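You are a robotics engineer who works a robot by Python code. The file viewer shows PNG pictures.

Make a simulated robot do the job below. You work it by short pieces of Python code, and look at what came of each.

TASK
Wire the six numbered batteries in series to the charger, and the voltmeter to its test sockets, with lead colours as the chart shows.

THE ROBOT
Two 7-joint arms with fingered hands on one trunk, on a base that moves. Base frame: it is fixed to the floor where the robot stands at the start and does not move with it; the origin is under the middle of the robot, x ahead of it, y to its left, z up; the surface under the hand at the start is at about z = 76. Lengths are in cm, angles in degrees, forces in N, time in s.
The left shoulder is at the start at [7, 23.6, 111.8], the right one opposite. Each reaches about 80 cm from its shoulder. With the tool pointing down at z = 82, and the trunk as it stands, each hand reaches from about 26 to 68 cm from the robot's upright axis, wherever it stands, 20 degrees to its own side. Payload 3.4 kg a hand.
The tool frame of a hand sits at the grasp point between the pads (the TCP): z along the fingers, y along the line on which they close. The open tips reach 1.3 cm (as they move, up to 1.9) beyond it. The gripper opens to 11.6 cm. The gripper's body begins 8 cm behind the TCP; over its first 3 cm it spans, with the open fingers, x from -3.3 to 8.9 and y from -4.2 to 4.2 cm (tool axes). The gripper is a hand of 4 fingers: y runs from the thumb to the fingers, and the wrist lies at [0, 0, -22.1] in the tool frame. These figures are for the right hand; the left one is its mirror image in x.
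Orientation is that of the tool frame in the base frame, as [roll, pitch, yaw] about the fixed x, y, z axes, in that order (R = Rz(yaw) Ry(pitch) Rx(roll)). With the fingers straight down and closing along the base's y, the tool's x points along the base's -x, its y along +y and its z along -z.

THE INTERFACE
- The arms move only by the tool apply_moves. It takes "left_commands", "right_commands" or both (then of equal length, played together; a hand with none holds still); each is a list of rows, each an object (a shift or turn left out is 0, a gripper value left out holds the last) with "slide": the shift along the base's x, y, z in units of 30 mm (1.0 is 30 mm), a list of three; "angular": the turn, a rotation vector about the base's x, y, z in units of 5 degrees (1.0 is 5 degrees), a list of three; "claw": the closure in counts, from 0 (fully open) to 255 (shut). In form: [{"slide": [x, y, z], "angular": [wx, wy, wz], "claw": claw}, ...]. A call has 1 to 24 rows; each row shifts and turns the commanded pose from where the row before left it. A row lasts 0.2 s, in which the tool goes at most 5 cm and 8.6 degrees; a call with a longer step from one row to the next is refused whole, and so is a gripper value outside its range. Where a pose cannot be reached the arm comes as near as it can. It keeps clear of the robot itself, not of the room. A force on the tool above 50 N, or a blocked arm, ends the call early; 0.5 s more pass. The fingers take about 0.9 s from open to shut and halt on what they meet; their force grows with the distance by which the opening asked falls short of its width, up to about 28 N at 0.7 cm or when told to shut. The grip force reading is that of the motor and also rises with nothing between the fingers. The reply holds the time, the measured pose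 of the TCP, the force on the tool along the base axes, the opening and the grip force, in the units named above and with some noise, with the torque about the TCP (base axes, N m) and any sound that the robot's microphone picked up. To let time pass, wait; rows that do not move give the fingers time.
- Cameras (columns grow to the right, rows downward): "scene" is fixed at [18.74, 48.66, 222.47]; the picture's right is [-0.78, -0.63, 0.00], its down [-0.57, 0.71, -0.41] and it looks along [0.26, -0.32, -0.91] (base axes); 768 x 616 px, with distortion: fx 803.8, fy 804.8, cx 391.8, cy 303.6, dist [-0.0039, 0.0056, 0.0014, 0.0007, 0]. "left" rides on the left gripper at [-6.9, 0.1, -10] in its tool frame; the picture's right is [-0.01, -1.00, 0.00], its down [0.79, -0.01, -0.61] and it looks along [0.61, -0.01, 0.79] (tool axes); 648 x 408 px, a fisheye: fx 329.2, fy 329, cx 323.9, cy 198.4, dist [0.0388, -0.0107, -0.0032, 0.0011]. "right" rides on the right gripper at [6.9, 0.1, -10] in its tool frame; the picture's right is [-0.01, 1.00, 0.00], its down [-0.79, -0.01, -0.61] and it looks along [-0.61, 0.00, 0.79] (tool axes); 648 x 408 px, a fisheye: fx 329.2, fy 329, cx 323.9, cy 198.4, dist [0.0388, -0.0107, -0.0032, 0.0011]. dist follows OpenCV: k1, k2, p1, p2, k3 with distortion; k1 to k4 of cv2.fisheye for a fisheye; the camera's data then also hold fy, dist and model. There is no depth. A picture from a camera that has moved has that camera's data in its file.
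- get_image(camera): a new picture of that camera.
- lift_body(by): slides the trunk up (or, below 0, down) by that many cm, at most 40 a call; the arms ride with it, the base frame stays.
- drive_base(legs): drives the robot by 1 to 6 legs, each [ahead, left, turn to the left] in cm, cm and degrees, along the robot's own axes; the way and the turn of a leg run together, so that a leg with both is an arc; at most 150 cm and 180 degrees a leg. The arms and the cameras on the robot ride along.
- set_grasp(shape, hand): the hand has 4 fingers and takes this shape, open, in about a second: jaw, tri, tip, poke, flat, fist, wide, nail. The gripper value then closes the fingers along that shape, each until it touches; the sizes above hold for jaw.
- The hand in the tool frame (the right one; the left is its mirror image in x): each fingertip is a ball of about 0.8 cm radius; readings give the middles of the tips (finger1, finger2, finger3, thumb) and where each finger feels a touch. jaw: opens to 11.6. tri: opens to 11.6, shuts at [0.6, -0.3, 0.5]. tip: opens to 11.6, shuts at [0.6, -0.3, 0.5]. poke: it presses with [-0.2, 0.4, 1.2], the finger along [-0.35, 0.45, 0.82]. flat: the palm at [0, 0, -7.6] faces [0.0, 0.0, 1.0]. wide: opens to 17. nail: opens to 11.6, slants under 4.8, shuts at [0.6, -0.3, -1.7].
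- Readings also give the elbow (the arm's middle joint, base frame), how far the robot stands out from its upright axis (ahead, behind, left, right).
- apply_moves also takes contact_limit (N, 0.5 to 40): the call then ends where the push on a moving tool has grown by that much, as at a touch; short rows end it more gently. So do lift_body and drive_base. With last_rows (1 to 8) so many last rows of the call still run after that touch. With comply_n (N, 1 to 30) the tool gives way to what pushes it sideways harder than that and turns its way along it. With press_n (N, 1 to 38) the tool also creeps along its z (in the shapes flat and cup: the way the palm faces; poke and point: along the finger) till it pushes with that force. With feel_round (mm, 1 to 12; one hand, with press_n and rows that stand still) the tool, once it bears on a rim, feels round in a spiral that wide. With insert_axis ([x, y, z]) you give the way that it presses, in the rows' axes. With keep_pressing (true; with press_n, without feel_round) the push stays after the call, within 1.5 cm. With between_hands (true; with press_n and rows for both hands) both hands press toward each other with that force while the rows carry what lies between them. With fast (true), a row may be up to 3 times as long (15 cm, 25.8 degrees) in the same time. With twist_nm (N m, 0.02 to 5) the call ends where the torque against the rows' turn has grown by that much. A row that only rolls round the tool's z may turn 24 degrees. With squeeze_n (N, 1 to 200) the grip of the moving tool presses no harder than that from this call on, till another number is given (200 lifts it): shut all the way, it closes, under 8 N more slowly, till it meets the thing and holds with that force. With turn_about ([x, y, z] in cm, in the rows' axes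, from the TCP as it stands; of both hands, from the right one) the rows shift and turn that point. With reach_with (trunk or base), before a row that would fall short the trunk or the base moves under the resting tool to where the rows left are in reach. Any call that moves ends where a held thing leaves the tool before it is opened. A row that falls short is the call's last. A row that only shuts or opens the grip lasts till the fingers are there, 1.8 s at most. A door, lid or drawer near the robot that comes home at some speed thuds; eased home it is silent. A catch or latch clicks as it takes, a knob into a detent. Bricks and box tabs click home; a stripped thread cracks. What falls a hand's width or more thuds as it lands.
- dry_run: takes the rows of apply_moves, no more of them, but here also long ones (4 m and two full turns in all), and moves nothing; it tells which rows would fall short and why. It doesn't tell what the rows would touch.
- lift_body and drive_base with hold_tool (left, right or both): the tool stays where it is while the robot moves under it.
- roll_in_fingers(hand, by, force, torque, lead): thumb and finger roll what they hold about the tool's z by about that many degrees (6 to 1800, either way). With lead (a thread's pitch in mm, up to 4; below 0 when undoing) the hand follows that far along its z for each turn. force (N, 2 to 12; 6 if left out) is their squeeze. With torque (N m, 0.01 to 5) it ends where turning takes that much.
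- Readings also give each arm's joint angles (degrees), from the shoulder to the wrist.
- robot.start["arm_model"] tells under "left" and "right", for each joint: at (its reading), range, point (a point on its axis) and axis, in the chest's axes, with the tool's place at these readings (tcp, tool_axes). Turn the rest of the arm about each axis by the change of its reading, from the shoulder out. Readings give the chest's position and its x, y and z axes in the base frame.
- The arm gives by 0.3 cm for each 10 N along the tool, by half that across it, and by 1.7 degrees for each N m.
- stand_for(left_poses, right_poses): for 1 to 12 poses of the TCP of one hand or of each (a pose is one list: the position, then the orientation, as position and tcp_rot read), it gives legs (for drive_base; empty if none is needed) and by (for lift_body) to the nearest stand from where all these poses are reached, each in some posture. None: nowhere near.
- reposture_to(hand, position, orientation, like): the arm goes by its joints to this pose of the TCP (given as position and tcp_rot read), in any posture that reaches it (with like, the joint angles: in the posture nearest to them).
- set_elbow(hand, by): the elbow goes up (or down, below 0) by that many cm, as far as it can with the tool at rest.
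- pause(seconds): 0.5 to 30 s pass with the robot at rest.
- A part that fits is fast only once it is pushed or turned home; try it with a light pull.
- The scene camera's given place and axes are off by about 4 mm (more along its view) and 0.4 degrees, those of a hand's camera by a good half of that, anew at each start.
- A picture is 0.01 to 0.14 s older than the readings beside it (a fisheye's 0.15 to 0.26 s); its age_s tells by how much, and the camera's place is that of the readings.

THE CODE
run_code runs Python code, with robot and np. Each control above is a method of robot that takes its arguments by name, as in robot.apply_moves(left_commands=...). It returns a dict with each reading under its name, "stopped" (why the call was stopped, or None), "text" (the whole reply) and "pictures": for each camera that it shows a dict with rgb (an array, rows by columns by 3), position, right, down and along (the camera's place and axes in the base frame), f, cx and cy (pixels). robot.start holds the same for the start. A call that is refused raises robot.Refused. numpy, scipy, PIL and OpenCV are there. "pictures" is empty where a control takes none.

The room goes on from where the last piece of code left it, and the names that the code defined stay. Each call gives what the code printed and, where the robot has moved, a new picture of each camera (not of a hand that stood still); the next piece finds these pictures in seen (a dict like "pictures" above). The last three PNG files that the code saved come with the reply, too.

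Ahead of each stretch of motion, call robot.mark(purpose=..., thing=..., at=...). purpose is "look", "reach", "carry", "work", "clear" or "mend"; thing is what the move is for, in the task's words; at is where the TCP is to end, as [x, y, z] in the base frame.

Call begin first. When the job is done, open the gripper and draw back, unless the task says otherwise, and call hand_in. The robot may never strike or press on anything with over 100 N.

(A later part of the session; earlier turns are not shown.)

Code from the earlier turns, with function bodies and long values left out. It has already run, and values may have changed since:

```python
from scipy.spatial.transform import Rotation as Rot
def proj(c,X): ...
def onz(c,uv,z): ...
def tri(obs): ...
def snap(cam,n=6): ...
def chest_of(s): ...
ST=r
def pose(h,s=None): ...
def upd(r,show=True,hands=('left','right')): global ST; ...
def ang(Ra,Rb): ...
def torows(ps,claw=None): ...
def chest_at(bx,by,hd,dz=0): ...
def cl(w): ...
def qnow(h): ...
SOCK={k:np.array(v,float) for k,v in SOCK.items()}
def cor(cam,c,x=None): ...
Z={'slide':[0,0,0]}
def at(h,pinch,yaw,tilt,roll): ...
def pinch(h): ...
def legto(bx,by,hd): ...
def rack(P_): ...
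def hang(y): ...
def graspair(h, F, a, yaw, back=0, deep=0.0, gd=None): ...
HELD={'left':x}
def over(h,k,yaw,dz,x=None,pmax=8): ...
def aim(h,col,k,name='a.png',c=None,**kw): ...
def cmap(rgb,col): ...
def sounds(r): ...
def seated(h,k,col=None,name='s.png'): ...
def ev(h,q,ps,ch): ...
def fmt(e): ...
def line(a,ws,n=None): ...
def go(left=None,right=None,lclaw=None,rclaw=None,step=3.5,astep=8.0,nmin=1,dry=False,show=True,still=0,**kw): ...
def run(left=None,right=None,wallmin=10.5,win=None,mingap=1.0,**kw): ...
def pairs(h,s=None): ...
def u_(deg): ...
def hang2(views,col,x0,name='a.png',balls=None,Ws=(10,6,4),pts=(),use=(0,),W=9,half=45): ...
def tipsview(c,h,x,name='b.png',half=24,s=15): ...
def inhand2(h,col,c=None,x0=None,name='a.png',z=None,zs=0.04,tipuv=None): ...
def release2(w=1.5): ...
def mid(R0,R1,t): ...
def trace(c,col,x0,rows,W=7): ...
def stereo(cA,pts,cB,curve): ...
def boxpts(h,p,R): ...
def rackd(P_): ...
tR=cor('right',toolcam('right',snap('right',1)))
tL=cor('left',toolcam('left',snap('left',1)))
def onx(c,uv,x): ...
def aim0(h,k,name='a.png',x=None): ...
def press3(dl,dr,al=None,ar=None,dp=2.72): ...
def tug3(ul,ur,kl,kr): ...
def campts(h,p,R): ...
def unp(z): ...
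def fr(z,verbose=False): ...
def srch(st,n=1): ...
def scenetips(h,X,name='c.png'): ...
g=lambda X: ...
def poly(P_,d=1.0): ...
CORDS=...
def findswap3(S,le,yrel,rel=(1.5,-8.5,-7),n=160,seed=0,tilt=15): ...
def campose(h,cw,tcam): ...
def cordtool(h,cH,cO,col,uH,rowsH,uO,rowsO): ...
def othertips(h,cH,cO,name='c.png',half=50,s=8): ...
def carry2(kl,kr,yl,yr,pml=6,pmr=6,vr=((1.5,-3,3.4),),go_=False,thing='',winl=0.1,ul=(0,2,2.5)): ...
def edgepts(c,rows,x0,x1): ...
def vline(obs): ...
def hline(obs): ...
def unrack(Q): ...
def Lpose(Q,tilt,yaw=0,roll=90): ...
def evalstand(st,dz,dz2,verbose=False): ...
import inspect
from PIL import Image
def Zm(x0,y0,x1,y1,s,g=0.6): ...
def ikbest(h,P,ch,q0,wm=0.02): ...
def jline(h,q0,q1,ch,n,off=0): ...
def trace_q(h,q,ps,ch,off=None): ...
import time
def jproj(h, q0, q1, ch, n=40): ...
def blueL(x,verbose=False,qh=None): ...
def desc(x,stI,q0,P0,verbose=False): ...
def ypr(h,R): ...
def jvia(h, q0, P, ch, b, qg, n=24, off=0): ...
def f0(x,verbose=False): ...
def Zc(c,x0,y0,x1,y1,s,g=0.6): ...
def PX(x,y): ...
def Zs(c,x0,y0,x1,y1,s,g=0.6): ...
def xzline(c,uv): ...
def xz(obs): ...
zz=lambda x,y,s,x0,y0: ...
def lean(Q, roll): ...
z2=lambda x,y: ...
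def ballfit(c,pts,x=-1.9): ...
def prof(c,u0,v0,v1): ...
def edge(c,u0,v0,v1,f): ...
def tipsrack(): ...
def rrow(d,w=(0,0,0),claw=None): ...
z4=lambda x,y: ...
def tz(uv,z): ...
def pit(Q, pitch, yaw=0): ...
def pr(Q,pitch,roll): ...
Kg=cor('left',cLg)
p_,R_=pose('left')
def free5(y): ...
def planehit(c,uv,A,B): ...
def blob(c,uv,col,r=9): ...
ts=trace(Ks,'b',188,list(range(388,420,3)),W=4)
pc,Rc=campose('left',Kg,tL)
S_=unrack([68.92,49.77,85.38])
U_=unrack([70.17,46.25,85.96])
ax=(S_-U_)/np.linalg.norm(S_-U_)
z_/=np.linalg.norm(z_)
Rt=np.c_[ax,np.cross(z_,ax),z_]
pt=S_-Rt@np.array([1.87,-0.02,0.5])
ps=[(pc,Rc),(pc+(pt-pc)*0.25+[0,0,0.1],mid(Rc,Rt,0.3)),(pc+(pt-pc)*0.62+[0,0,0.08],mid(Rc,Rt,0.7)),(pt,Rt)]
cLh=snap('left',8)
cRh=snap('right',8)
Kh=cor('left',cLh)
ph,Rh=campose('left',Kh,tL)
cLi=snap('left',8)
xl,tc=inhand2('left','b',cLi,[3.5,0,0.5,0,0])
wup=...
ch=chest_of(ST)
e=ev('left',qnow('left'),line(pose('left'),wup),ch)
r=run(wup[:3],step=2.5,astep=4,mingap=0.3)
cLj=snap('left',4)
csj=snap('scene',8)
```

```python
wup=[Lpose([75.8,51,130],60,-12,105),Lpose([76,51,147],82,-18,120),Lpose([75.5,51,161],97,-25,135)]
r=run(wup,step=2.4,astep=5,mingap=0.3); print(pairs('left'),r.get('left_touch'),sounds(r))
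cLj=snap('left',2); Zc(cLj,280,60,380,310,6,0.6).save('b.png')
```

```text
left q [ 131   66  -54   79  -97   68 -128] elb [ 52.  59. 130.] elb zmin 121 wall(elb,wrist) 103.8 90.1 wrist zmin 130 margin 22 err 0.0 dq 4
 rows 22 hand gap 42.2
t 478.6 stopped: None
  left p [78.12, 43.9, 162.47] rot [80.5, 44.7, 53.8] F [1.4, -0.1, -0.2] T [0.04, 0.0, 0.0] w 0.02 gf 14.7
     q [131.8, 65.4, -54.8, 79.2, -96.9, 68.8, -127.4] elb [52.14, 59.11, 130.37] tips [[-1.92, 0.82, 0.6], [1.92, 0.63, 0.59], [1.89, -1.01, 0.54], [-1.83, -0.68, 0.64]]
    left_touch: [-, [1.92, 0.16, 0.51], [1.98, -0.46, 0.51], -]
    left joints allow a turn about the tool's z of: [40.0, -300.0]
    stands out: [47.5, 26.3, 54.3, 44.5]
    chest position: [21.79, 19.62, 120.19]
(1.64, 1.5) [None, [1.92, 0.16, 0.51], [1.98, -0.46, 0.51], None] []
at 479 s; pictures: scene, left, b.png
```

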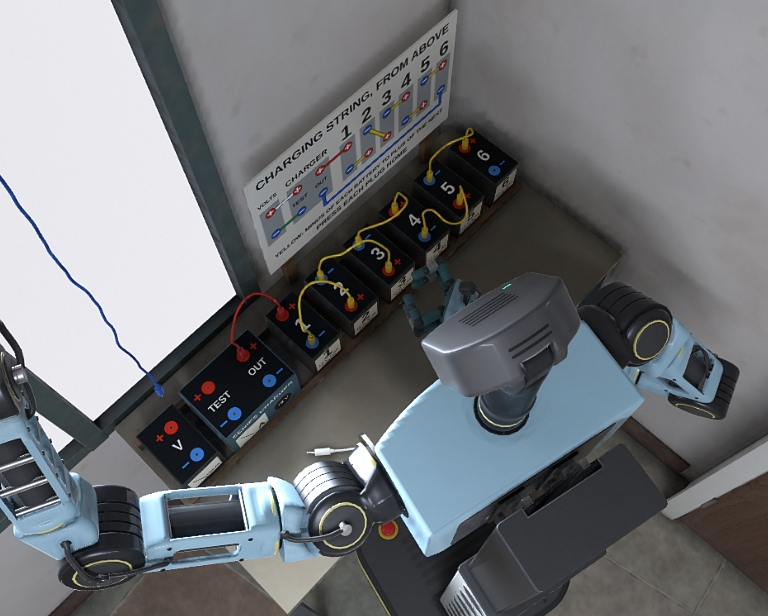

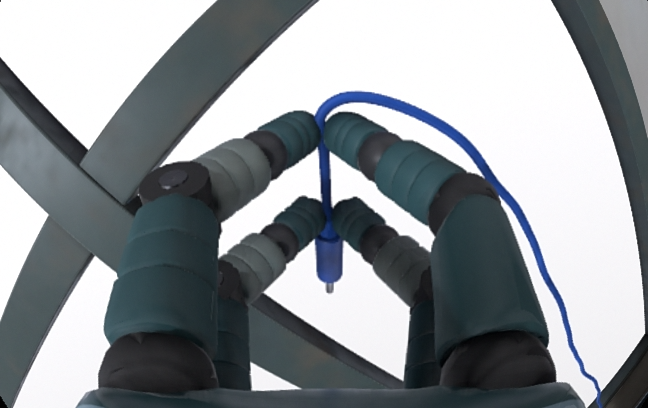

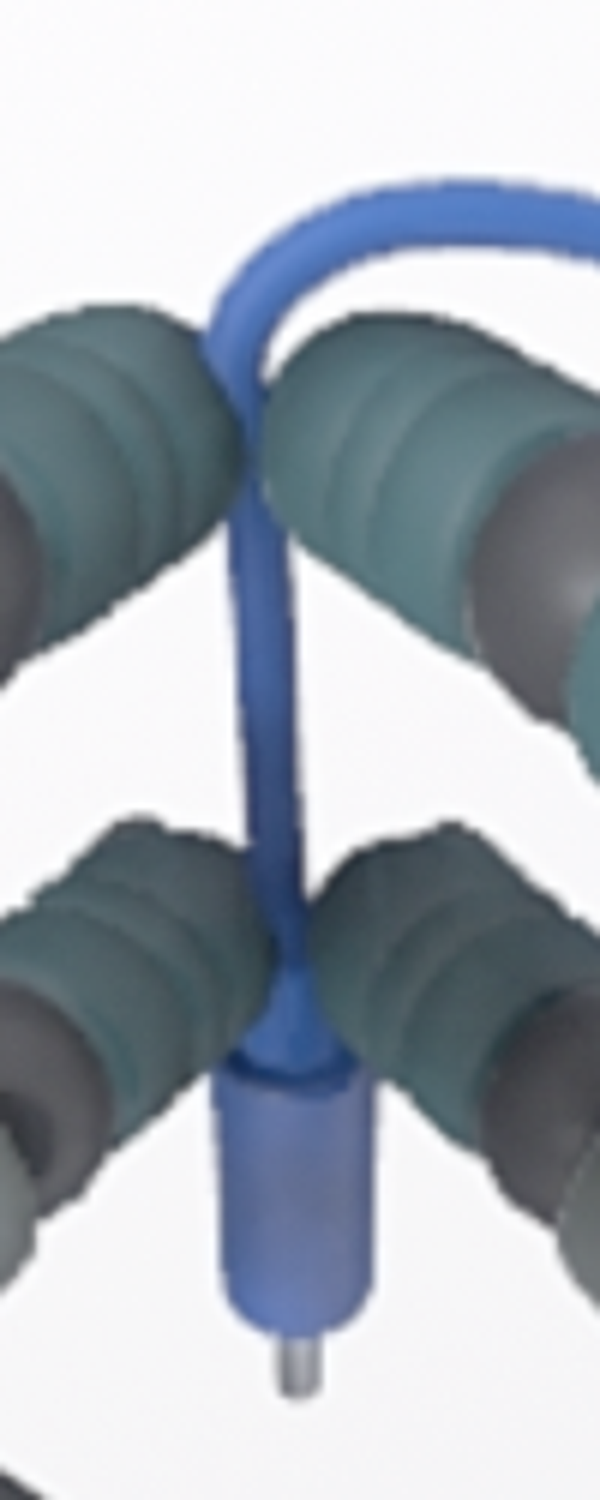

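```python
for i in range(3):
    cs=snap('scene',1); cR=snap('right',1)
    M=cmap(cs['rgb'],'b'); sub=M[365:415,130:185]; ys,xs=np.nonzero(sub>0.5*sub.max()); k=ys>ys.max()-9; print(xs[k].mean()+130,ys[k].mean()+365)
    time.sleep(0.4)
a=np.hstack([np.array(Zc(cs,110,330,230,450,6)),np.array(Zc(cR,60,0,180,120,6))]); Image.fromarray(a).save('a.png')
```

```text
162.015873015873 387.36507936507934
161.96875 387.390625
162.09677419354838 387.4032258064516
at 480 s; pictures: a.png
```

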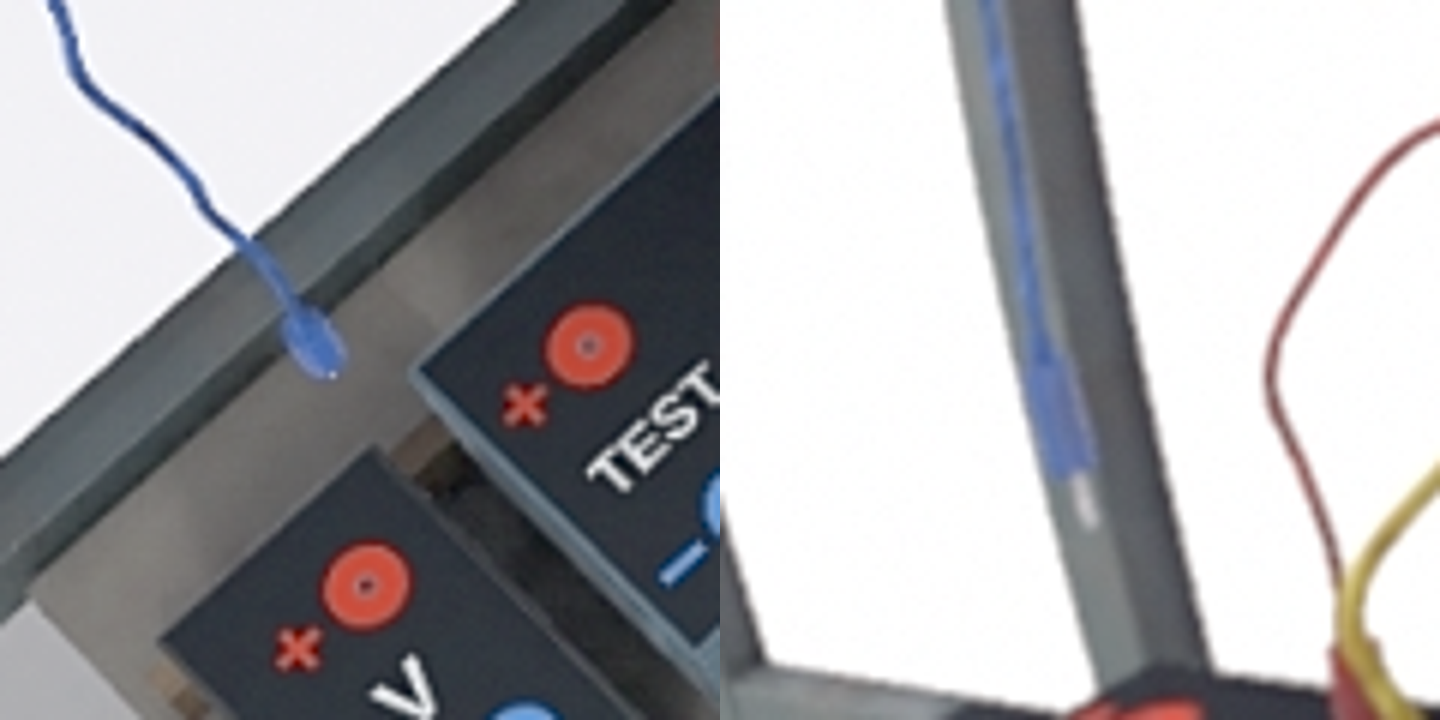

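```python
Ks=cor('scene',cs); Kr=cor('right',cR)
Pt,e=tri([(Ks,zz(332,374,6,110,330)),(Kr,zz(1089-720,522,6,60,0))]); print('pin tip',Pt,rack(Pt),e); Ps,e=tri([(Ks,zz(297,312,6,110,330)),(Kr,zz(1040-720,340,6,60,0))]); print('sleeve',Ps,e,'from left pinch',Ps-pinch('left'),pinch('left'),ypr('left',pose('left')[1]))
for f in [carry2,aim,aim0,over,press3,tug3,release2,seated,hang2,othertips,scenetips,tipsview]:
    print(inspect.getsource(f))
print(CORDS.shape if hasattr(CORDS,'shape') else CORDS)
```

```text
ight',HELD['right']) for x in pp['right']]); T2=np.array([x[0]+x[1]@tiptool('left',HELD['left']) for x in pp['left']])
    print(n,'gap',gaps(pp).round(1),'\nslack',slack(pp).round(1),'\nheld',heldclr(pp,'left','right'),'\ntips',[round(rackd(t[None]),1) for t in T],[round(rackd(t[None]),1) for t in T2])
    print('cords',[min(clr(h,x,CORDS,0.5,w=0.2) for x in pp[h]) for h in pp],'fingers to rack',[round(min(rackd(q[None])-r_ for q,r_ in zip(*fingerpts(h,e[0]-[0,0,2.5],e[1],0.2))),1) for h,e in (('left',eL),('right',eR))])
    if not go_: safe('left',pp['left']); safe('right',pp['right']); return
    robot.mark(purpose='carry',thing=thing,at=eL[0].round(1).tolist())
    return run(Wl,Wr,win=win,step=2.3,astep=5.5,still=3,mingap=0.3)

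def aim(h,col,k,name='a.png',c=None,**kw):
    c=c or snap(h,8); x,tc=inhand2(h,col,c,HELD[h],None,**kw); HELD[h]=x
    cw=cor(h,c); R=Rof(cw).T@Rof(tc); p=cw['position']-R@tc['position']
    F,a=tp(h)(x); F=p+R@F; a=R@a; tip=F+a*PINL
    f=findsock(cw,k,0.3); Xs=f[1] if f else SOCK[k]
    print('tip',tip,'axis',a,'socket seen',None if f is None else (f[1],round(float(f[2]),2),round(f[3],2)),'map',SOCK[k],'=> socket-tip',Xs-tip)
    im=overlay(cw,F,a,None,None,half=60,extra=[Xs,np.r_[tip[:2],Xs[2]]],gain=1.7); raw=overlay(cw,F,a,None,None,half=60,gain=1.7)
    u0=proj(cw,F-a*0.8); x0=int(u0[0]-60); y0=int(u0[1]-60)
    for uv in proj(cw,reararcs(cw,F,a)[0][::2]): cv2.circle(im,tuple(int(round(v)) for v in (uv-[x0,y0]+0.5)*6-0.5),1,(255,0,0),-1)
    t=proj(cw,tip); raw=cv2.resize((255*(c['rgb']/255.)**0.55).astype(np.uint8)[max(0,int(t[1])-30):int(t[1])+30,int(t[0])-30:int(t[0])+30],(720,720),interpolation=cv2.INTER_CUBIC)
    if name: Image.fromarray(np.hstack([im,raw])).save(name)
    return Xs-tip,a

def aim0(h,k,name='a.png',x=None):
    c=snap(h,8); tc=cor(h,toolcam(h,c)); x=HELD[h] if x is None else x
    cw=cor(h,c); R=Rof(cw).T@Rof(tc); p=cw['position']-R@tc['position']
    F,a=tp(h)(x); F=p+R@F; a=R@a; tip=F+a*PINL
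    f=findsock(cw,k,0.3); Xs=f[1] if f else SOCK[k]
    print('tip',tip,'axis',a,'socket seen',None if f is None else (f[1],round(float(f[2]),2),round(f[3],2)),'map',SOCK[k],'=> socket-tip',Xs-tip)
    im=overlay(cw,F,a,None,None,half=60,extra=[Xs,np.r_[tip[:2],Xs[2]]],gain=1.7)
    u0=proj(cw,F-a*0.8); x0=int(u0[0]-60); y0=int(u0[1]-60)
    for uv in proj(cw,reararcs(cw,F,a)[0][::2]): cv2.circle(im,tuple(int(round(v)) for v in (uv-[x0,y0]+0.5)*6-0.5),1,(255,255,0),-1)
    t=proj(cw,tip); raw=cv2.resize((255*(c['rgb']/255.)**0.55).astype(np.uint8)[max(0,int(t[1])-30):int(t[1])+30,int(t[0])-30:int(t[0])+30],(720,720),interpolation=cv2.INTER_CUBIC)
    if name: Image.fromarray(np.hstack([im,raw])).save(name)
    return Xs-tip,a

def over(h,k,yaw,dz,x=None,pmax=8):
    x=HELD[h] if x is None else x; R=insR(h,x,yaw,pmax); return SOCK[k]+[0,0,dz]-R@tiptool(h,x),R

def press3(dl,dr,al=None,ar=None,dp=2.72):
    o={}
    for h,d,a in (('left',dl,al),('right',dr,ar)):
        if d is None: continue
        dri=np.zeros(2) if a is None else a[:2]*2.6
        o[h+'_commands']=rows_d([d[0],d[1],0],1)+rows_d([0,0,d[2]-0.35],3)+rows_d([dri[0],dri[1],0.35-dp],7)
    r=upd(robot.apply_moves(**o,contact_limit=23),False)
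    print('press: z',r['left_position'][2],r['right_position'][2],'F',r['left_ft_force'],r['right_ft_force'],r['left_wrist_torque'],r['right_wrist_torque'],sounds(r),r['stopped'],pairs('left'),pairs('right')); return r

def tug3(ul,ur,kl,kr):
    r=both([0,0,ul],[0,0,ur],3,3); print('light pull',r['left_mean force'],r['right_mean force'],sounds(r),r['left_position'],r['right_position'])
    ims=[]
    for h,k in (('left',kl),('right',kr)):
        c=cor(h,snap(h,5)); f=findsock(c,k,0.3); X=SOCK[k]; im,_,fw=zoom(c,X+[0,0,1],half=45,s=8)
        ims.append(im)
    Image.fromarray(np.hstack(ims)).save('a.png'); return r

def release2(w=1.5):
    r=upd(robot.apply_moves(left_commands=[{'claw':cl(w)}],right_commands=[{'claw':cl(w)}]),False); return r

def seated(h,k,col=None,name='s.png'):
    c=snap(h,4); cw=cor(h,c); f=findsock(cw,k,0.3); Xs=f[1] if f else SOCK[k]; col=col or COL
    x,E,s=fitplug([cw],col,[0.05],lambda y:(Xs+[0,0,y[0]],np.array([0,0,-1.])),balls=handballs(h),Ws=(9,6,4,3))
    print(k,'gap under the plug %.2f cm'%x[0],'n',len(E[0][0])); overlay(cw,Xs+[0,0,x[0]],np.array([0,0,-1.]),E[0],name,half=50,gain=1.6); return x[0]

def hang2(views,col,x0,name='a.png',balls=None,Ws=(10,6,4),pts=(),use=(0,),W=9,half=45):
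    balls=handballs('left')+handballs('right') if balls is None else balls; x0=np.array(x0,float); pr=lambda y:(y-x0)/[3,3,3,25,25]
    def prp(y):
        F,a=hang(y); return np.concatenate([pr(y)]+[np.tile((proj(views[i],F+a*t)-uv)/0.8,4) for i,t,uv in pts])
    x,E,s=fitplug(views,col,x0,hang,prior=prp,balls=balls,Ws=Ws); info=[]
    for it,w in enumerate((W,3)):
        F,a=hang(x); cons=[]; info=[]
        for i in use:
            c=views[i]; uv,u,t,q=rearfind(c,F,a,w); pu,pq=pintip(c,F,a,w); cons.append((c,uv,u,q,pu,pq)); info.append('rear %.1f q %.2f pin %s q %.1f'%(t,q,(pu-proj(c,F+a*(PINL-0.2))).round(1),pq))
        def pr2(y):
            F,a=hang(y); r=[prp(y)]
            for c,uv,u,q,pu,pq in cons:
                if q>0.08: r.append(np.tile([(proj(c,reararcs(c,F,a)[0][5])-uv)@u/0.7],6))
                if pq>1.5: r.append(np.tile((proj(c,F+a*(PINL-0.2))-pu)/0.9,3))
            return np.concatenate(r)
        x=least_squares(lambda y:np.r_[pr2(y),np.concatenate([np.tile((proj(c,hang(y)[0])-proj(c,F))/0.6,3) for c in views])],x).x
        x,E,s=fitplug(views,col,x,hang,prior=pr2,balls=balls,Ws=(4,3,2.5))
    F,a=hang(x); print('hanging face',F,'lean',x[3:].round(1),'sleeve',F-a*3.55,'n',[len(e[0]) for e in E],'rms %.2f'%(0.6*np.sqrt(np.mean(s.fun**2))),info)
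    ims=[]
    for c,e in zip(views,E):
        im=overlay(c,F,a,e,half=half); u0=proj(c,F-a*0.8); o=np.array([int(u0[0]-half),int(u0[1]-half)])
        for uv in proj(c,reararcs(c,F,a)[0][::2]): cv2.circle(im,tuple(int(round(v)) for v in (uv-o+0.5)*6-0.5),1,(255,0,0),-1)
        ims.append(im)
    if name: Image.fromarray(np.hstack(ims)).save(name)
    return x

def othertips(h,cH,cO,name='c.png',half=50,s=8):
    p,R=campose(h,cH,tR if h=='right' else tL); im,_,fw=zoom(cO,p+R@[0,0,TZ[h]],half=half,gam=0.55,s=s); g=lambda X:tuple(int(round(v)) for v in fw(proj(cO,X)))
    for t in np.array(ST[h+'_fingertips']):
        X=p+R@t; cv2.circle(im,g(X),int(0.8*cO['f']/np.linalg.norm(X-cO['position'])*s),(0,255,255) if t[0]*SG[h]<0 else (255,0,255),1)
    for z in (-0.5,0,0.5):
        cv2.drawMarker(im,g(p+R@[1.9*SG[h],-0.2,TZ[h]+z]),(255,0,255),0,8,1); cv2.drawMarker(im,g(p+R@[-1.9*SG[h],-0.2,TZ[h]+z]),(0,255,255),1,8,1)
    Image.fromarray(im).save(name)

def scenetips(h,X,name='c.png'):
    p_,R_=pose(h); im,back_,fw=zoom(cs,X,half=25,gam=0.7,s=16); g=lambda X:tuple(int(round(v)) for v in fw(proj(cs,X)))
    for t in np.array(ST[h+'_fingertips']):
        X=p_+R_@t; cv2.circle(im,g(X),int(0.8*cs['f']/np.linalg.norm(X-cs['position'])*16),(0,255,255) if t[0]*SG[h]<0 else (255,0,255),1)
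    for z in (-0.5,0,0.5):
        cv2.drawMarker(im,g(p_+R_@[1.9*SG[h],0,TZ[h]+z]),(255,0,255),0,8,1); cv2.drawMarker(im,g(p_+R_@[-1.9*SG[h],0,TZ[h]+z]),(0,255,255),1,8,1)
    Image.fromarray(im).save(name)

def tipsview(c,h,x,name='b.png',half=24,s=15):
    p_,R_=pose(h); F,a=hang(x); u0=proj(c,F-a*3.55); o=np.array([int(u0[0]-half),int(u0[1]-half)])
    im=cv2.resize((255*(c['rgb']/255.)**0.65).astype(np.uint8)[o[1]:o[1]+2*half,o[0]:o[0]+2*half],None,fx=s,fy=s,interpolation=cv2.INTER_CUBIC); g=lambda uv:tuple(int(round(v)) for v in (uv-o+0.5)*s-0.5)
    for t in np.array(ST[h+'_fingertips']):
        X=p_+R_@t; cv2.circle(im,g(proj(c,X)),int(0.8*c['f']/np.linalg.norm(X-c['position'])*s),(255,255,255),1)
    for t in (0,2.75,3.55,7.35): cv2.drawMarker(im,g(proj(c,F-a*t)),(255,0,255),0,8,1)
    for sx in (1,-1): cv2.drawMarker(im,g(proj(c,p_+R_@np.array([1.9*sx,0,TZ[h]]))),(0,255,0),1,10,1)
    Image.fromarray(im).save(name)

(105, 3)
at 480 s; pictures: none, as the robot has not moved
```

```python
print('pin tip',Pt,rack(Pt),'sleeve',Ps,e,'from left pinch',Ps-pinch('left'),pinch('left'),ypr('left',pose('left')[1]))
stN=ST['robot x, y, heading']; stI=(3,19,-19); chI=chest_at(*stI,8.2)
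def ride(P,st): 
    x,y,t=ST['robot x, y, heading']; Rz=Rot.from_euler('z',st[2]-t,degrees=True).as_matrix(); return np.array([st[0],st[1],0])+Rz@(P[0]-[x,y,0]),Rz@P[1]
L4=ride(pose('left'),stI); R4=ride(pose('right'),stI); print(L4[0],R4[0],ride((Ps,np.eye(3)),stI)[0])
for Hh,yw,ro in [([56,20,161],-45,140),([56,15,161],-50,140),([57,25,161],-42,140)]:
    top=at('left',Hh,yw,95,ro); e=ev('left',qnow('left'),line(L4,[top]),chI); print(Hh,fmt(e))
    for yg in (25,35,45):
        G=np.array(Hh)+Rot.from_euler('z',yw+29.7,degrees=True).apply(Ps-pinch('left')); e=ev('right',qnow('right'),line(R4,[at('right',G-u_(yg)*6,yg,90,180),at('right',G,yg,90,180)]),chI)
        e2=ev('right',e['q'],line(at('right',G,yg,90,180),[at('right',[52,-12,98],8,90,180),at('right',SOCK['6-']+[-5,1,11],-12,90,180),at('right',SOCK['6-']+[0,0,3],-12,90,180)]),chI); print('    ',G.round(),yg,fmt(e),'|',fmt(e2))
```

```text
pin tip [76.63 40.12 89.46] [[73.07 46.29 89.46]] sleeve [76.41 39.85 94.4 ] [0.11538493350125441, 0.11538493350127983] from left pinch [ -2.89  -4.92 -66.78] [ 79.31  44.77 161.19] [-29.49  96.74 135.1 ]
[ 59.24  44.09 162.47] [36.95  0.49 94.08] [57.55 40.04 94.4 ]
[56, 20, 161] q [ 130   45  -59   86 -102   62 -101] elb [ 37.  51. 135.] zmin 131 wall 94.0 margin 39 err 0.0 dq 4
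     [52. 16. 94.] 25 q [ 12   9 -52 100 -31 -14 135] elb [  8. -10.  94.] zmin 93 wall 23.9 margin 16 err 0.0 dq 8 | q [ 31  18  -9  47 -26  18 135] elb [ 14. -19.  99.] zmin 94 wall 17.1 margin 24 err 0.0 dq 16
     [52. 16. 94.] 35 q [ 24  18 -61  99 -23  -8 143] elb [ 11. -15.  96.] zmin 96 wall 21.4 margin 16 err 0.0 dq 10 | q [ 30  17  -7  47 -31  18 138] elb [ 14. -18.  99.] zmin 96 wall 16.9 margin 19 err 0.0 dq 16
     [52. 16. 94.] 45 q [ 34  22 -68  95 -22   2 152] elb [ 14. -18.  99.] zmin 98 wall 18.5 margin 17 err 0.0 dq 13 | q [ 30  16  -5  47 -36  19 141] elb [ 14. -18.  99.] zmin 98 wall 16.7 margin 15 err 0.0 dq 16
[56, 15, 161] q [ 128   39  -60   82 -101   58 -102] elb [ 38.  48. 135.] zmin 131 wall 91.4 margin 39 err 0.0 dq 4
     [52. 11. 94.] 25 q [ 13  18 -51 104 -28 -13 139] elb [  7. -14.  94.] zmin 94 wall 23.0 margin 16 err 0.0 dq 10 | q [ 31  18  -8  47 -28  18 137] elb [ 14. -18.  99.] zmin 95 wall 17.1 margin 22 err 0.0 dq 15
     [52. 11. 94.] 35 q [ 25  26 -59 102 -23  -4 147] elb [ 10. -19.  97.] zmin 97 wall 19.2 margin 17 err 0.0 dq 12 | q [ 30  17  -6  47 -33  18 140] elb [ 14. -18.  99.] zmin 97 wall 16.8 margin 17 err 0.0 dq 15
     [52. 11. 94.] 45 q [ 33  29 -65  97 -24   7 156] elb [ 12. -21. 100.] zmin 98 wall 16.8 margin 16 err 0.0 dq 15 | q [ 30  16  -4  47 -38  19 142] elb [ 15. -18.  99.] zmin 98 wall 16.6 margin 13 err 0.0 dq 16
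[57, 25, 161] q [ 130   50  -58   87 -100   64 -105] elb [ 37.  53. 134.] zmin 131 wall 96.2 margin 39 err 0.0 dq 4
     [53. 21. 94.] 25 q [ 11  -1 -52  93 -35 -14 132] elb [ 9. -5. 94.] zmin 93 wall 24.2 margin 15 err 0.0 dq 8 | q [ 31  19 -10  47 -24  17 134] elb [ 14. -19.  99.] zmin 93 wall 17.2 margin 26 err 0.0 dq 16
     [53. 21. 94.] 35 q [ 24   8 -61  92 -25 -10 139] elb [ 13. -11.  95.] zmin 95 wall 22.8 margin 16 err 0.0 dq 9 | q [ 30  18  -8  47 -29  18 137] elb [ 14. -18.  99.] zmin 95 wall 17.0 margin 21 err 0.0 dq 16
     [53. 21. 94.] 45 q [ 35  14 -69  89 -21  -1 148] elb [ 16. -15.  98.] zmin 97 wall 20.4 margin 16 err 0.0 dq 11 | q [ 30  17  -6  47 -34  18 140] elb [ 14. -18.  99.] zmin 98 wall 16.8 margin 17 err 0.0 dq 15
at 480 s; pictures: none, as the robot has not moved
```

```python
rel=Ps-pinch('left'); yaw0=ypr('left',pose('left')[1])[0]
Hh=np.array([56,18,164.]); top=at('left',Hh,-46,95,138)
robot.mark(purpose='carry',thing='blue lead: to the front of the rack',at=[float(v) for v in top[0]])
r=upd(robot.drive_base(legs=[legto(*stI)]),False); print(r['robot x, y, heading'],r['stopped'],sounds(r),pairs('left'),r.get('left_touch'))
G=Hh+Rot.from_euler('z',-46-yaw0,degrees=True).apply(rel); print(G)
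robot.mark(purpose='reach',thing='blue lead: its hanging plug',at=[float(v) for v in at('right',G,30,90,180)[0]])
pl0=pinch('left')
r=run([at('left',(pl0+Hh)/2+[-2,0,0.5],-38,96,137),top],[at('right',G-u_(30)*8+[0,0,0.3],30,90,180)],step=2.6,astep=5,still=3,mingap=0.3); print(pairs('left'),r.get('left_touch'),sounds(r))
time.sleep(2.5); cs=snap('scene',6); cR=snap('right',6); Image.fromarray(cR['rgb']).resize((1296,816)).save('a.png')
```

```text
[2.58, 19.74, -19.4] None [] (1.64, 1.5) [None, [1.92, 0.09, 0.45], [2.02, -0.42, 0.49], None]
[51.83 14.11 97.22]
 left q [ 133   38  -59   76 -102   63 -107] elb [ 37.  48. 137.] elb zmin 131 wall(elb,wrist) 91.8 77.0 wrist zmin 160 margin 36 err 0.0 dq 3
 right q [ 11  33 -54 122 -22 -15 139] elb [  4. -19.  97.] elb zmin 97 wall(elb,wrist) 21.3 34.6 wrist zmin 94 margin 14 err 0.0 dq 4
 rows 11 hand gap 53.2
t 486.3 stopped: None
  left p [54.82, 17.33, 165.2] rot [82.5, 47.7, 38.2] F [-0.3, 1.3, 0.4] T [0.02, 0.04, 0.0] w 0.02 gf 14.7
     q [132.8, 38.0, -59.1, 76.4, -101.8, 62.5, -106.9] elb [36.98, 47.93, 136.84] tips [[-1.92, 0.82, 0.6], [1.92, 0.63, 0.59], [1.89, -1.01, 0.54], [-1.83, -0.68, 0.64]]
  right p [46.27, 10.99, 99.37] rot [7.7, -89.9, -157.7] F [-0.1, 0.1, -0.1] T [0.0, 0.01, 0.02] w 3.0 gf 0.0
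     q [10.8, 32.3, -53.5, 121.9, -22.2, -15.2, 139.1] elb [3.11, -19.14, 96.65] tips [[1.88, 2.32, -1.7], [-1.93, 2.33, -1.68], [-1.95, -2.3, -1.68], [1.84, -2.36, -1.68]]
    left_mean force: [0.06, -0.14, -0.4]
    left_touch: [-, [1.98, 0.09, 0.53], [2.04, -0.51, 0.49], -]
    right_mean force: [0.04, 0.4, -0.21]
    left joints allow a turn about the tool's z of: [60.0, -310.0]
    right joints allow a turn about the tool's z of: [140.0, -360.0]
    stands out: [52.5, 26.3, 46.1, 43.5]
    chest position: [3.0, 19.38, 120.14]
(1.64, 1.5) [None, [1.98, 0.09, 0.53], [2.04, -0.51, 0.49], None] []
at 489 s; pictures: scene, right, left, a.png
```

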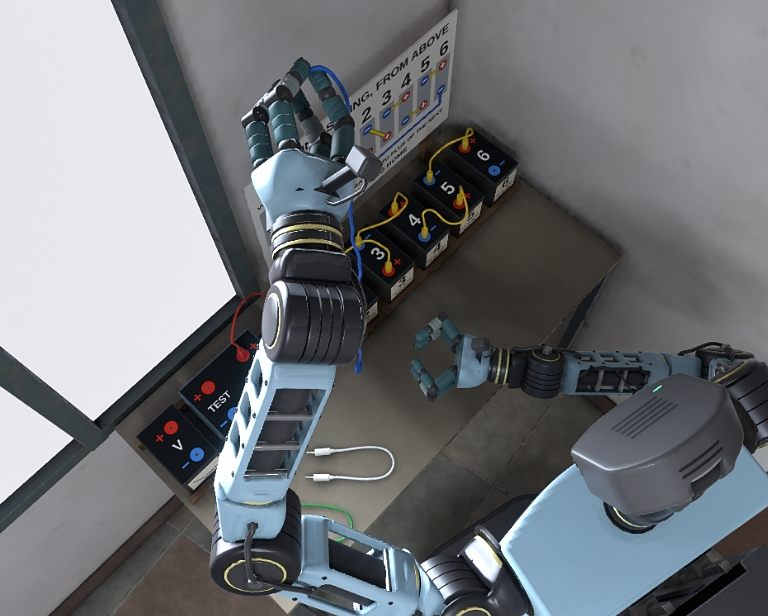

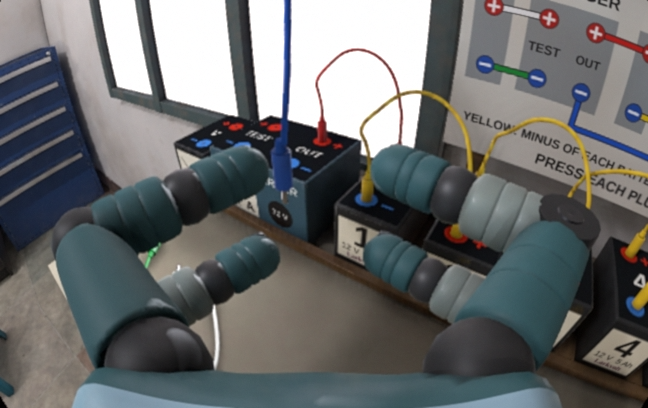

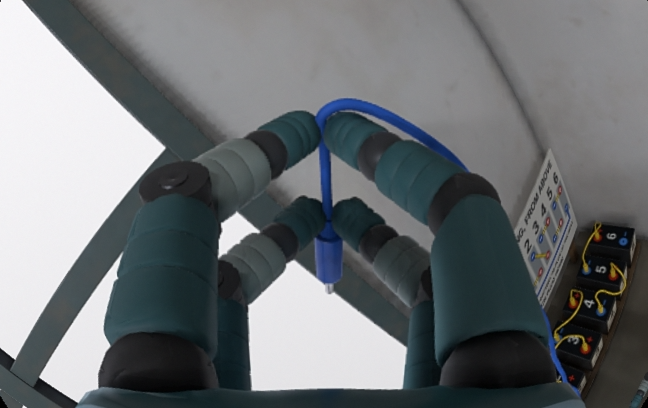

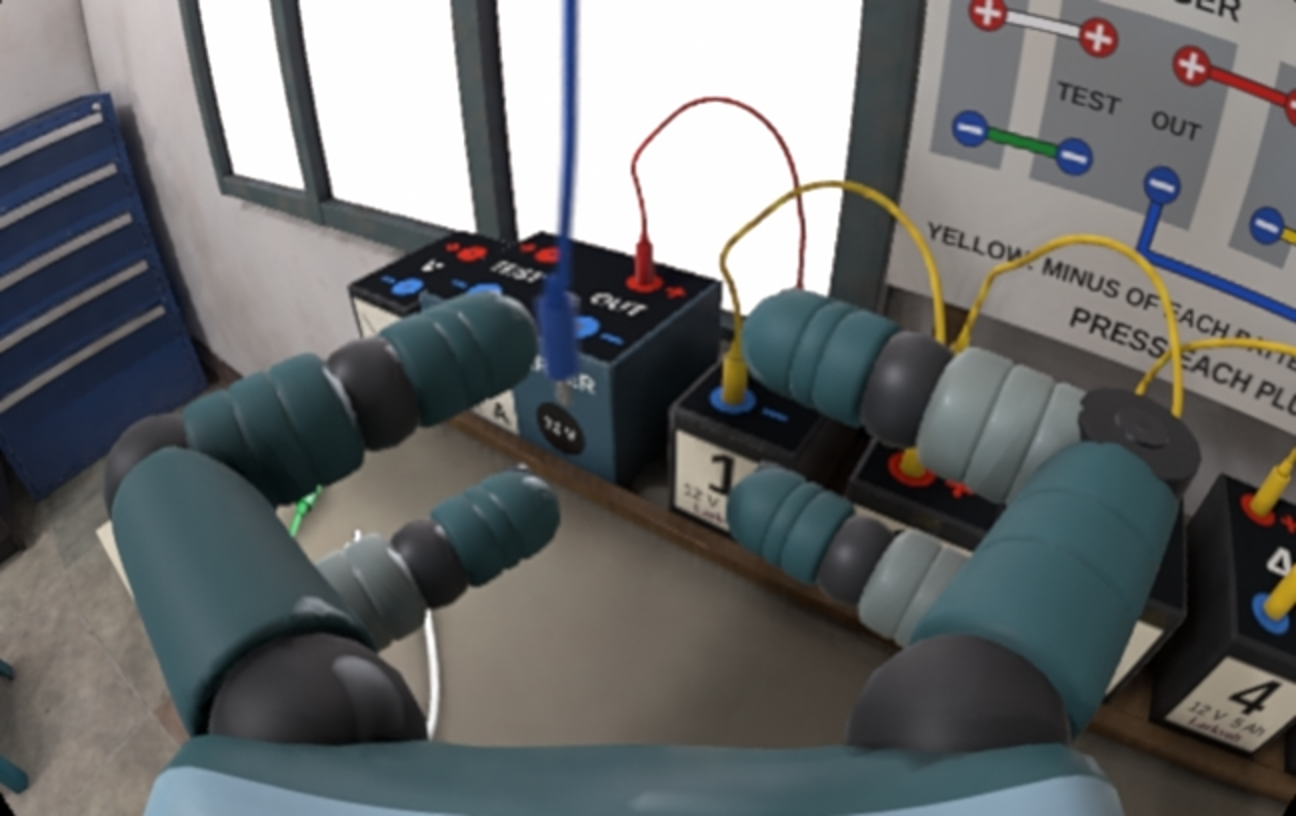

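```python
cs=cor('scene',snap('scene',8)); cR=cor('right',snap('right',6))
Zc(cs,335,335,385,385,14).save('b.png')
Pm,e=tri([(cs,(359,368)),(cR,(280,168))]); print(Pm,e)
xh=hang2([cR,cs],'b',[Pm[0],Pm[1],Pm[2]-1.4,0,-5])
ts=trace(cs,'b',359,list(range(362,340,-2)),W=4); tr=trace(cR,'b',282,list(range(136,20,-4)),W=7); print(stereo(cs,ts,cR,tr).round(2))
```

```text
[51.54 17.12 95.39] [0.01314699856435889, 0.013146998564355106]
hanging face [50.86 16.58 95.48] lean [-42.3 -15.5] sleeve [53.21 17.29 98.05] n [28, 25] rms 1.05 ['rear -0.2 q 0.10 pin [0.2 3. ] q 2.2']
Traceback (most recent call last):
  File "code330", line 5, in <module>
    ts=trace(cs,'b',359,list(range(362,340,-2)),W=4); tr=trace(cR,'b',282,list(range(136,20,-4)),W=7); print(stereo(cs,ts,cR,tr).round(2))
                                                         ~~~~~^^^^^^^^^^^^^^^^^^^^^^^^^^^^^^^^^^^^^^^
  File "code234", line 5, in trace
    for row in rows: x0=centre(c,col,row,x0,W); out.append([x0,row])
                        ~~~~~~^^^^^^^^^^^^^^^^
  File "code196", line 3, in centre
    M=cmap(c['rgb'],col)[row,int(x0)-W:int(x0)+W+1]; M=np.clip(M-0.5*M.max(),0,None); return int(x0)-W+(M*np.arange(len(M))).sum()/M.sum()
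                             ~~~^^^^
ValueError: cannot convert float NaN to integer
at 492 s; pictures: b.png, a.png
```

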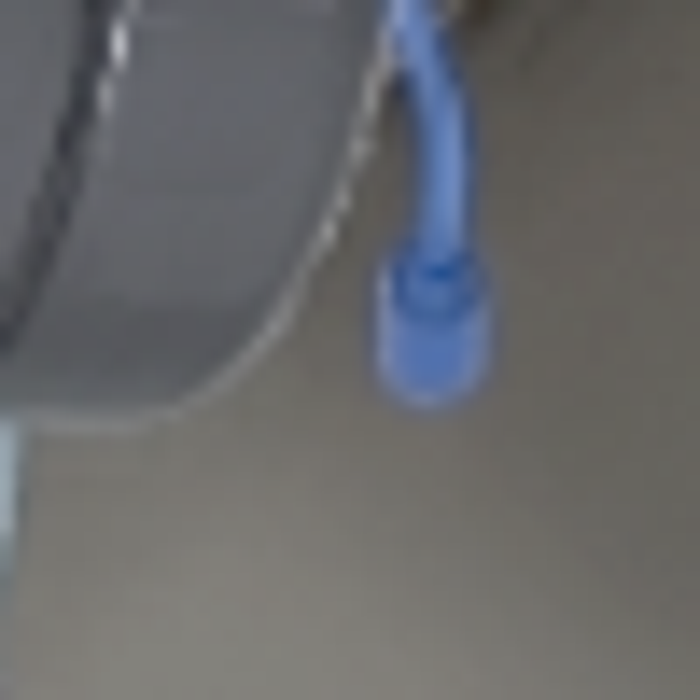

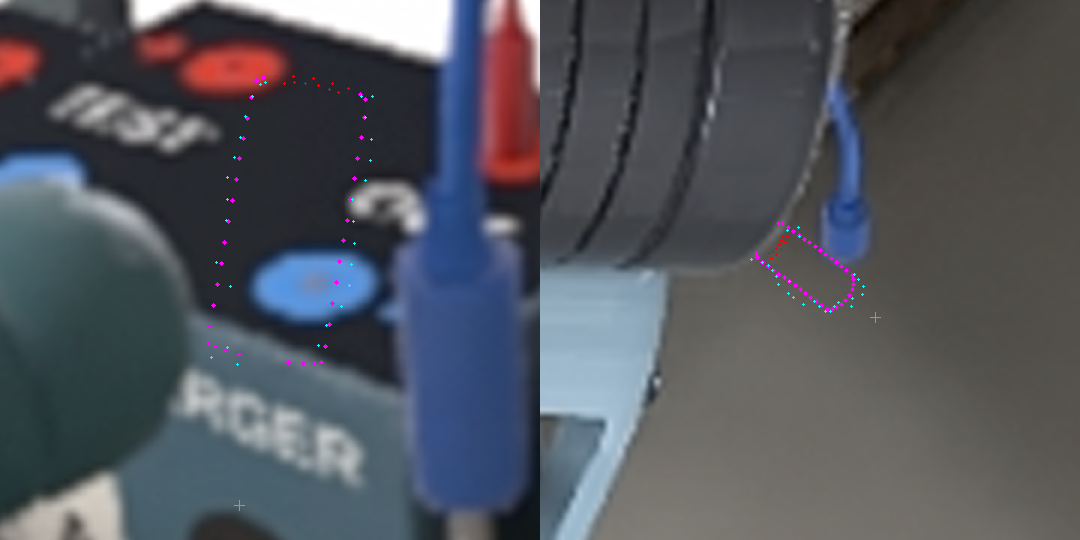

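```python
def plugpx(c,box,n=9):
    x0,y0,x1,y1=box; im_=c['rgb'][y0:y1,x0:x1].astype(float); M=im_[...,2]-im_[...,:2].mean(2); M=np.where(M>30,M,0); ys,xs=np.nonzero(M); k=ys>ys.max()-n; W=M[ys[k],xs[k]]
    return np.array([(xs[k]*W).sum()/W.sum()+x0,(ys[k]*W).sum()/W.sum()+y0])
for i in range(10):
    r_=robot.get_image(camera='scene'); c=r_['pictures']['scene']; print(r_.get('time'),plugpx(c,(350,345,385,385)).round(1)); time.sleep(0.25)
```

```text
None [365.4 358.5]
None [365.5 358.5]
None [365.4 358.5]
None [365.4 358.5]
None [365.4 358.5]
None [365.4 358.5]
None [365.4 358.5]
None [365.4 358.5]
None [365.4 358.5]
None [365.4 358.5]
at 492 s; pictures: none, as the robot has not moved
```

```python
SW=[]
for i in range(6):
    r=upd(robot.pause(seconds=0.5),False); c=robot.get_image(camera='scene')['pictures']['scene']; u=plugpx(c,(345,340,392,392)); SW.append((r['time'],*onz(cor('scene',c),u,95.5)[:2])); print(np.round(SW[-1],2),r.get('left_touch'))
```

```text
[492.8   51.79  14.97] [None, [1.83, 0.14, 0.44], [1.98, -0.49, 0.39], None]
[493.3   51.83  14.78] [None, [1.89, 0.14, 0.51], [1.99, -0.5, 0.36], None]
[493.8   51.81  14.7 ] [None, [1.91, 0.07, 0.44], [2.0, -0.46, 0.43], None]
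[494.3   51.89  14.6 ] [None, [1.92, 0.07, 0.51], [2.06, -0.51, 0.39], None]
[494.8   51.83  14.51] [None, [1.91, 0.06, 0.45], [1.98, -0.54, 0.38], None]
[495.3   51.82  14.43] [None, [1.92, 0.06, 0.5], [1.96, -0.48, 0.44], None]
at 495 s; pictures: scene
```

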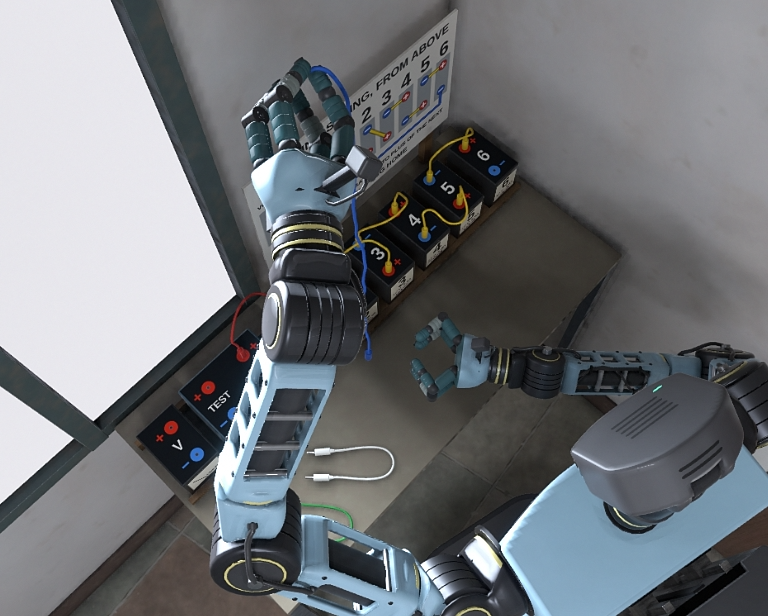

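```python
cs=cor('scene',snap('scene',6)); cR=cor('right',snap('right',4)); u=plugpx(cs,(345,340,392,392)); Pm=onz(cs,u,95.4); print(Pm,proj(cR,Pm))
xh=hang2([cR,cs],'b',[Pm[0],Pm[1],94.2,0,-3]); Image.fromarray(cR['rgb']).resize((1296,816)).save('b.png')
F_,a_=hang(xh); u1=proj(cs,F_-a_*4); u2=proj(cR,F_-a_*4)
ts=trace(cs,'b',u1[0],list(range(int(u1[1])-2,int(u1[1])-16,-2)),W=4); tr=trace(cR,'b',u2[0],list(range(int(u2[1]),10,-4)),W=7); print(stereo(cs,ts,cR,tr).round(2))
```

```text
[51.85 14.41 95.4 ] [319.59 176.75]
hanging face [52.13 14.16 93.68] lean [ 3.6 -1. ] sleeve [51.91 14.22 97.23] n [38, 38] rms 0.25 ['rear 0.0 q 0.11 pin [-0.2  0.5] q 1.4']
[[ 51.86  14.12  98.6    0.  ]
 [ 51.86  14.06  99.4    0.  ]
 [ 51.87  14.01 100.2    0.  ]
 [ 51.92  13.98 100.93   0.  ]
 [ 51.96  13.97 101.74   0.  ]
 [ 52.06  14.   102.51   0.  ]
 [ 52.1   14.04 103.39   0.  ]]
at 495 s; pictures: a.png, b.png
```

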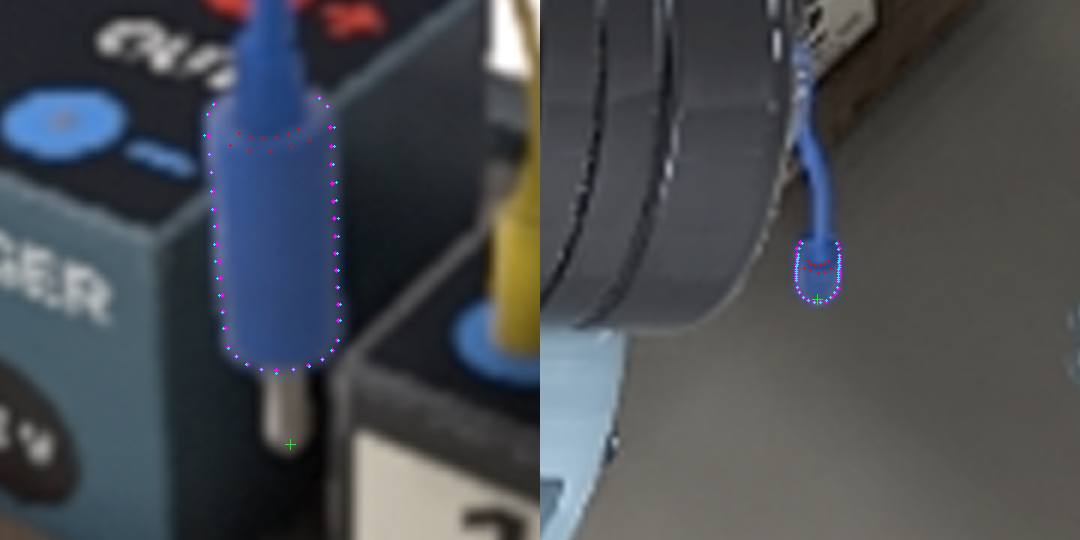

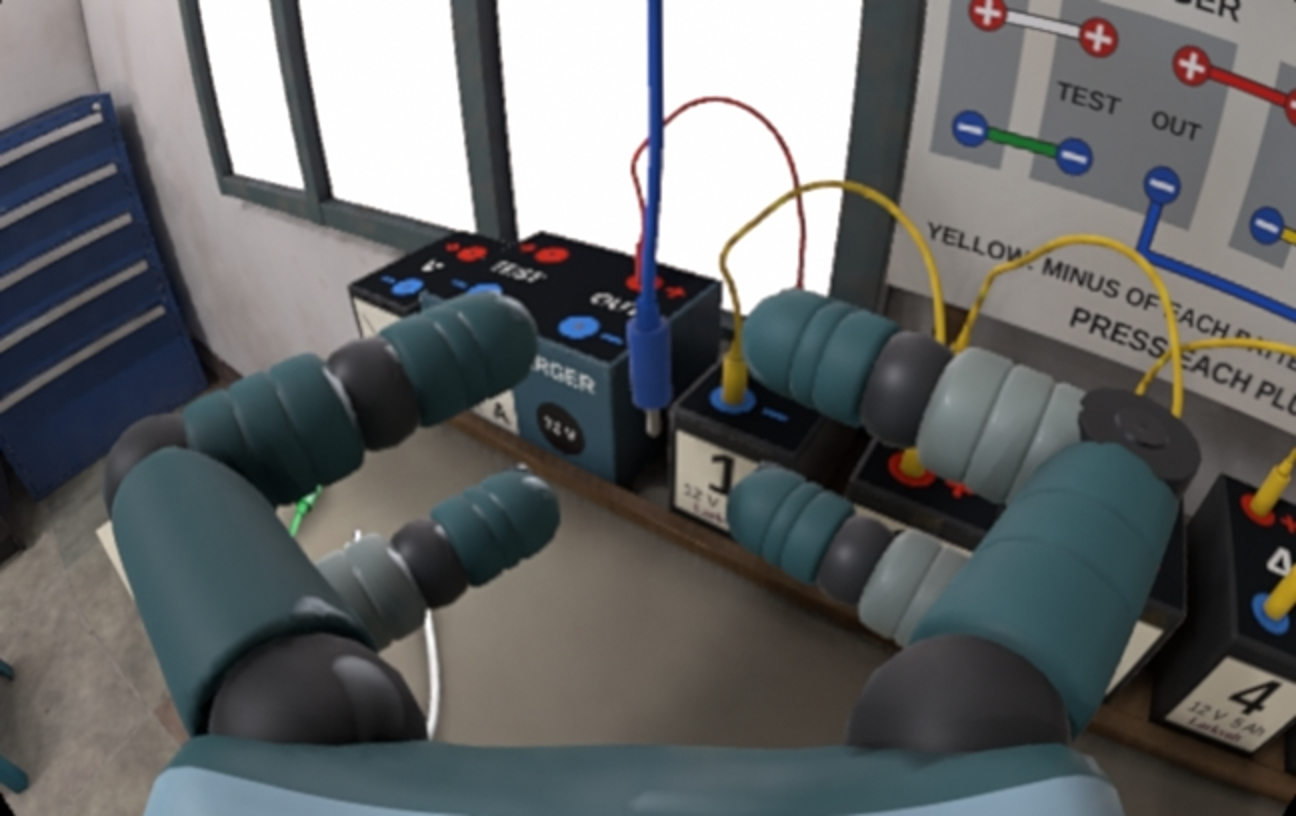

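```python
a2=np.array([0.0,0.04,-1]); a2/=np.linalg.norm(a2); S2=np.array([51.89,14.05,97.23]); Gp=graspair('right',S2+a2*3.55,a2,30)
r=go(right=[Gp],rclaw=cl(2.0),step=1.8,astep=4,still=3,show=False); print(r['right_position'],r['right_fingertips'],r.get('left_touch'))
cs=cor('scene',snap('scene',6)); cR=cor('right',snap('right',4))
xh=hang2([cR,cs],'b',xh); pc,Rc=campose('right',cR,tR); F_,a_=hang(xh); St=Rc.T@(F_-a_*3.55-pc); print('sleeve in tool',St)
scenetips('right',F_-a_*5); Zc(cR,244,60,404,340,4).save('b.png')
u1=proj(cs,F_-a_*4); u2=proj(cR,F_-a_*4)
try: print(cordtool('right',cR,cs,'b',u2[0],list(range(int(u2[1]),10,-4)),u1[0],list(range(int(u1[1])-2,int(u1[1])-16,-2))).round(2))
except Exception as e: print(e)
```

```text
[53.57, 14.75, 99.16] [[1.93, 1.69, -1.67], [-1.91, 1.78, -1.65], [-1.91, -1.71, -1.74], [1.91, -1.74, -1.85]] [None, [1.97, 0.12, 0.46], [1.94, -0.57, 0.42], None]
hanging face [52.06 13.78 93.91] lean [ 5.  -0.1] sleeve [51.75 13.78 97.45] n [40, 2] rms 0.47 ['rear 2.8 q 0.07 pin [0. 0.] q 1.6']
sleeve in tool [-1.53  0.06 -1.95]
[[-0.17  0.07 -1.68  0.  ]
 [ 0.62  0.1  -1.71  0.  ]
 [ 1.49  0.08 -1.7   0.  ]
 [ 2.26  0.1  -1.62  0.  ]
 [ 3.05  0.1  -1.55  0.  ]
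 [ 3.93  0.05 -1.44  0.  ]
 [ 4.75  0.03 -1.34  0.  ]]
at 497 s; pictures: scene, right, a.png, c.png, b.png
```

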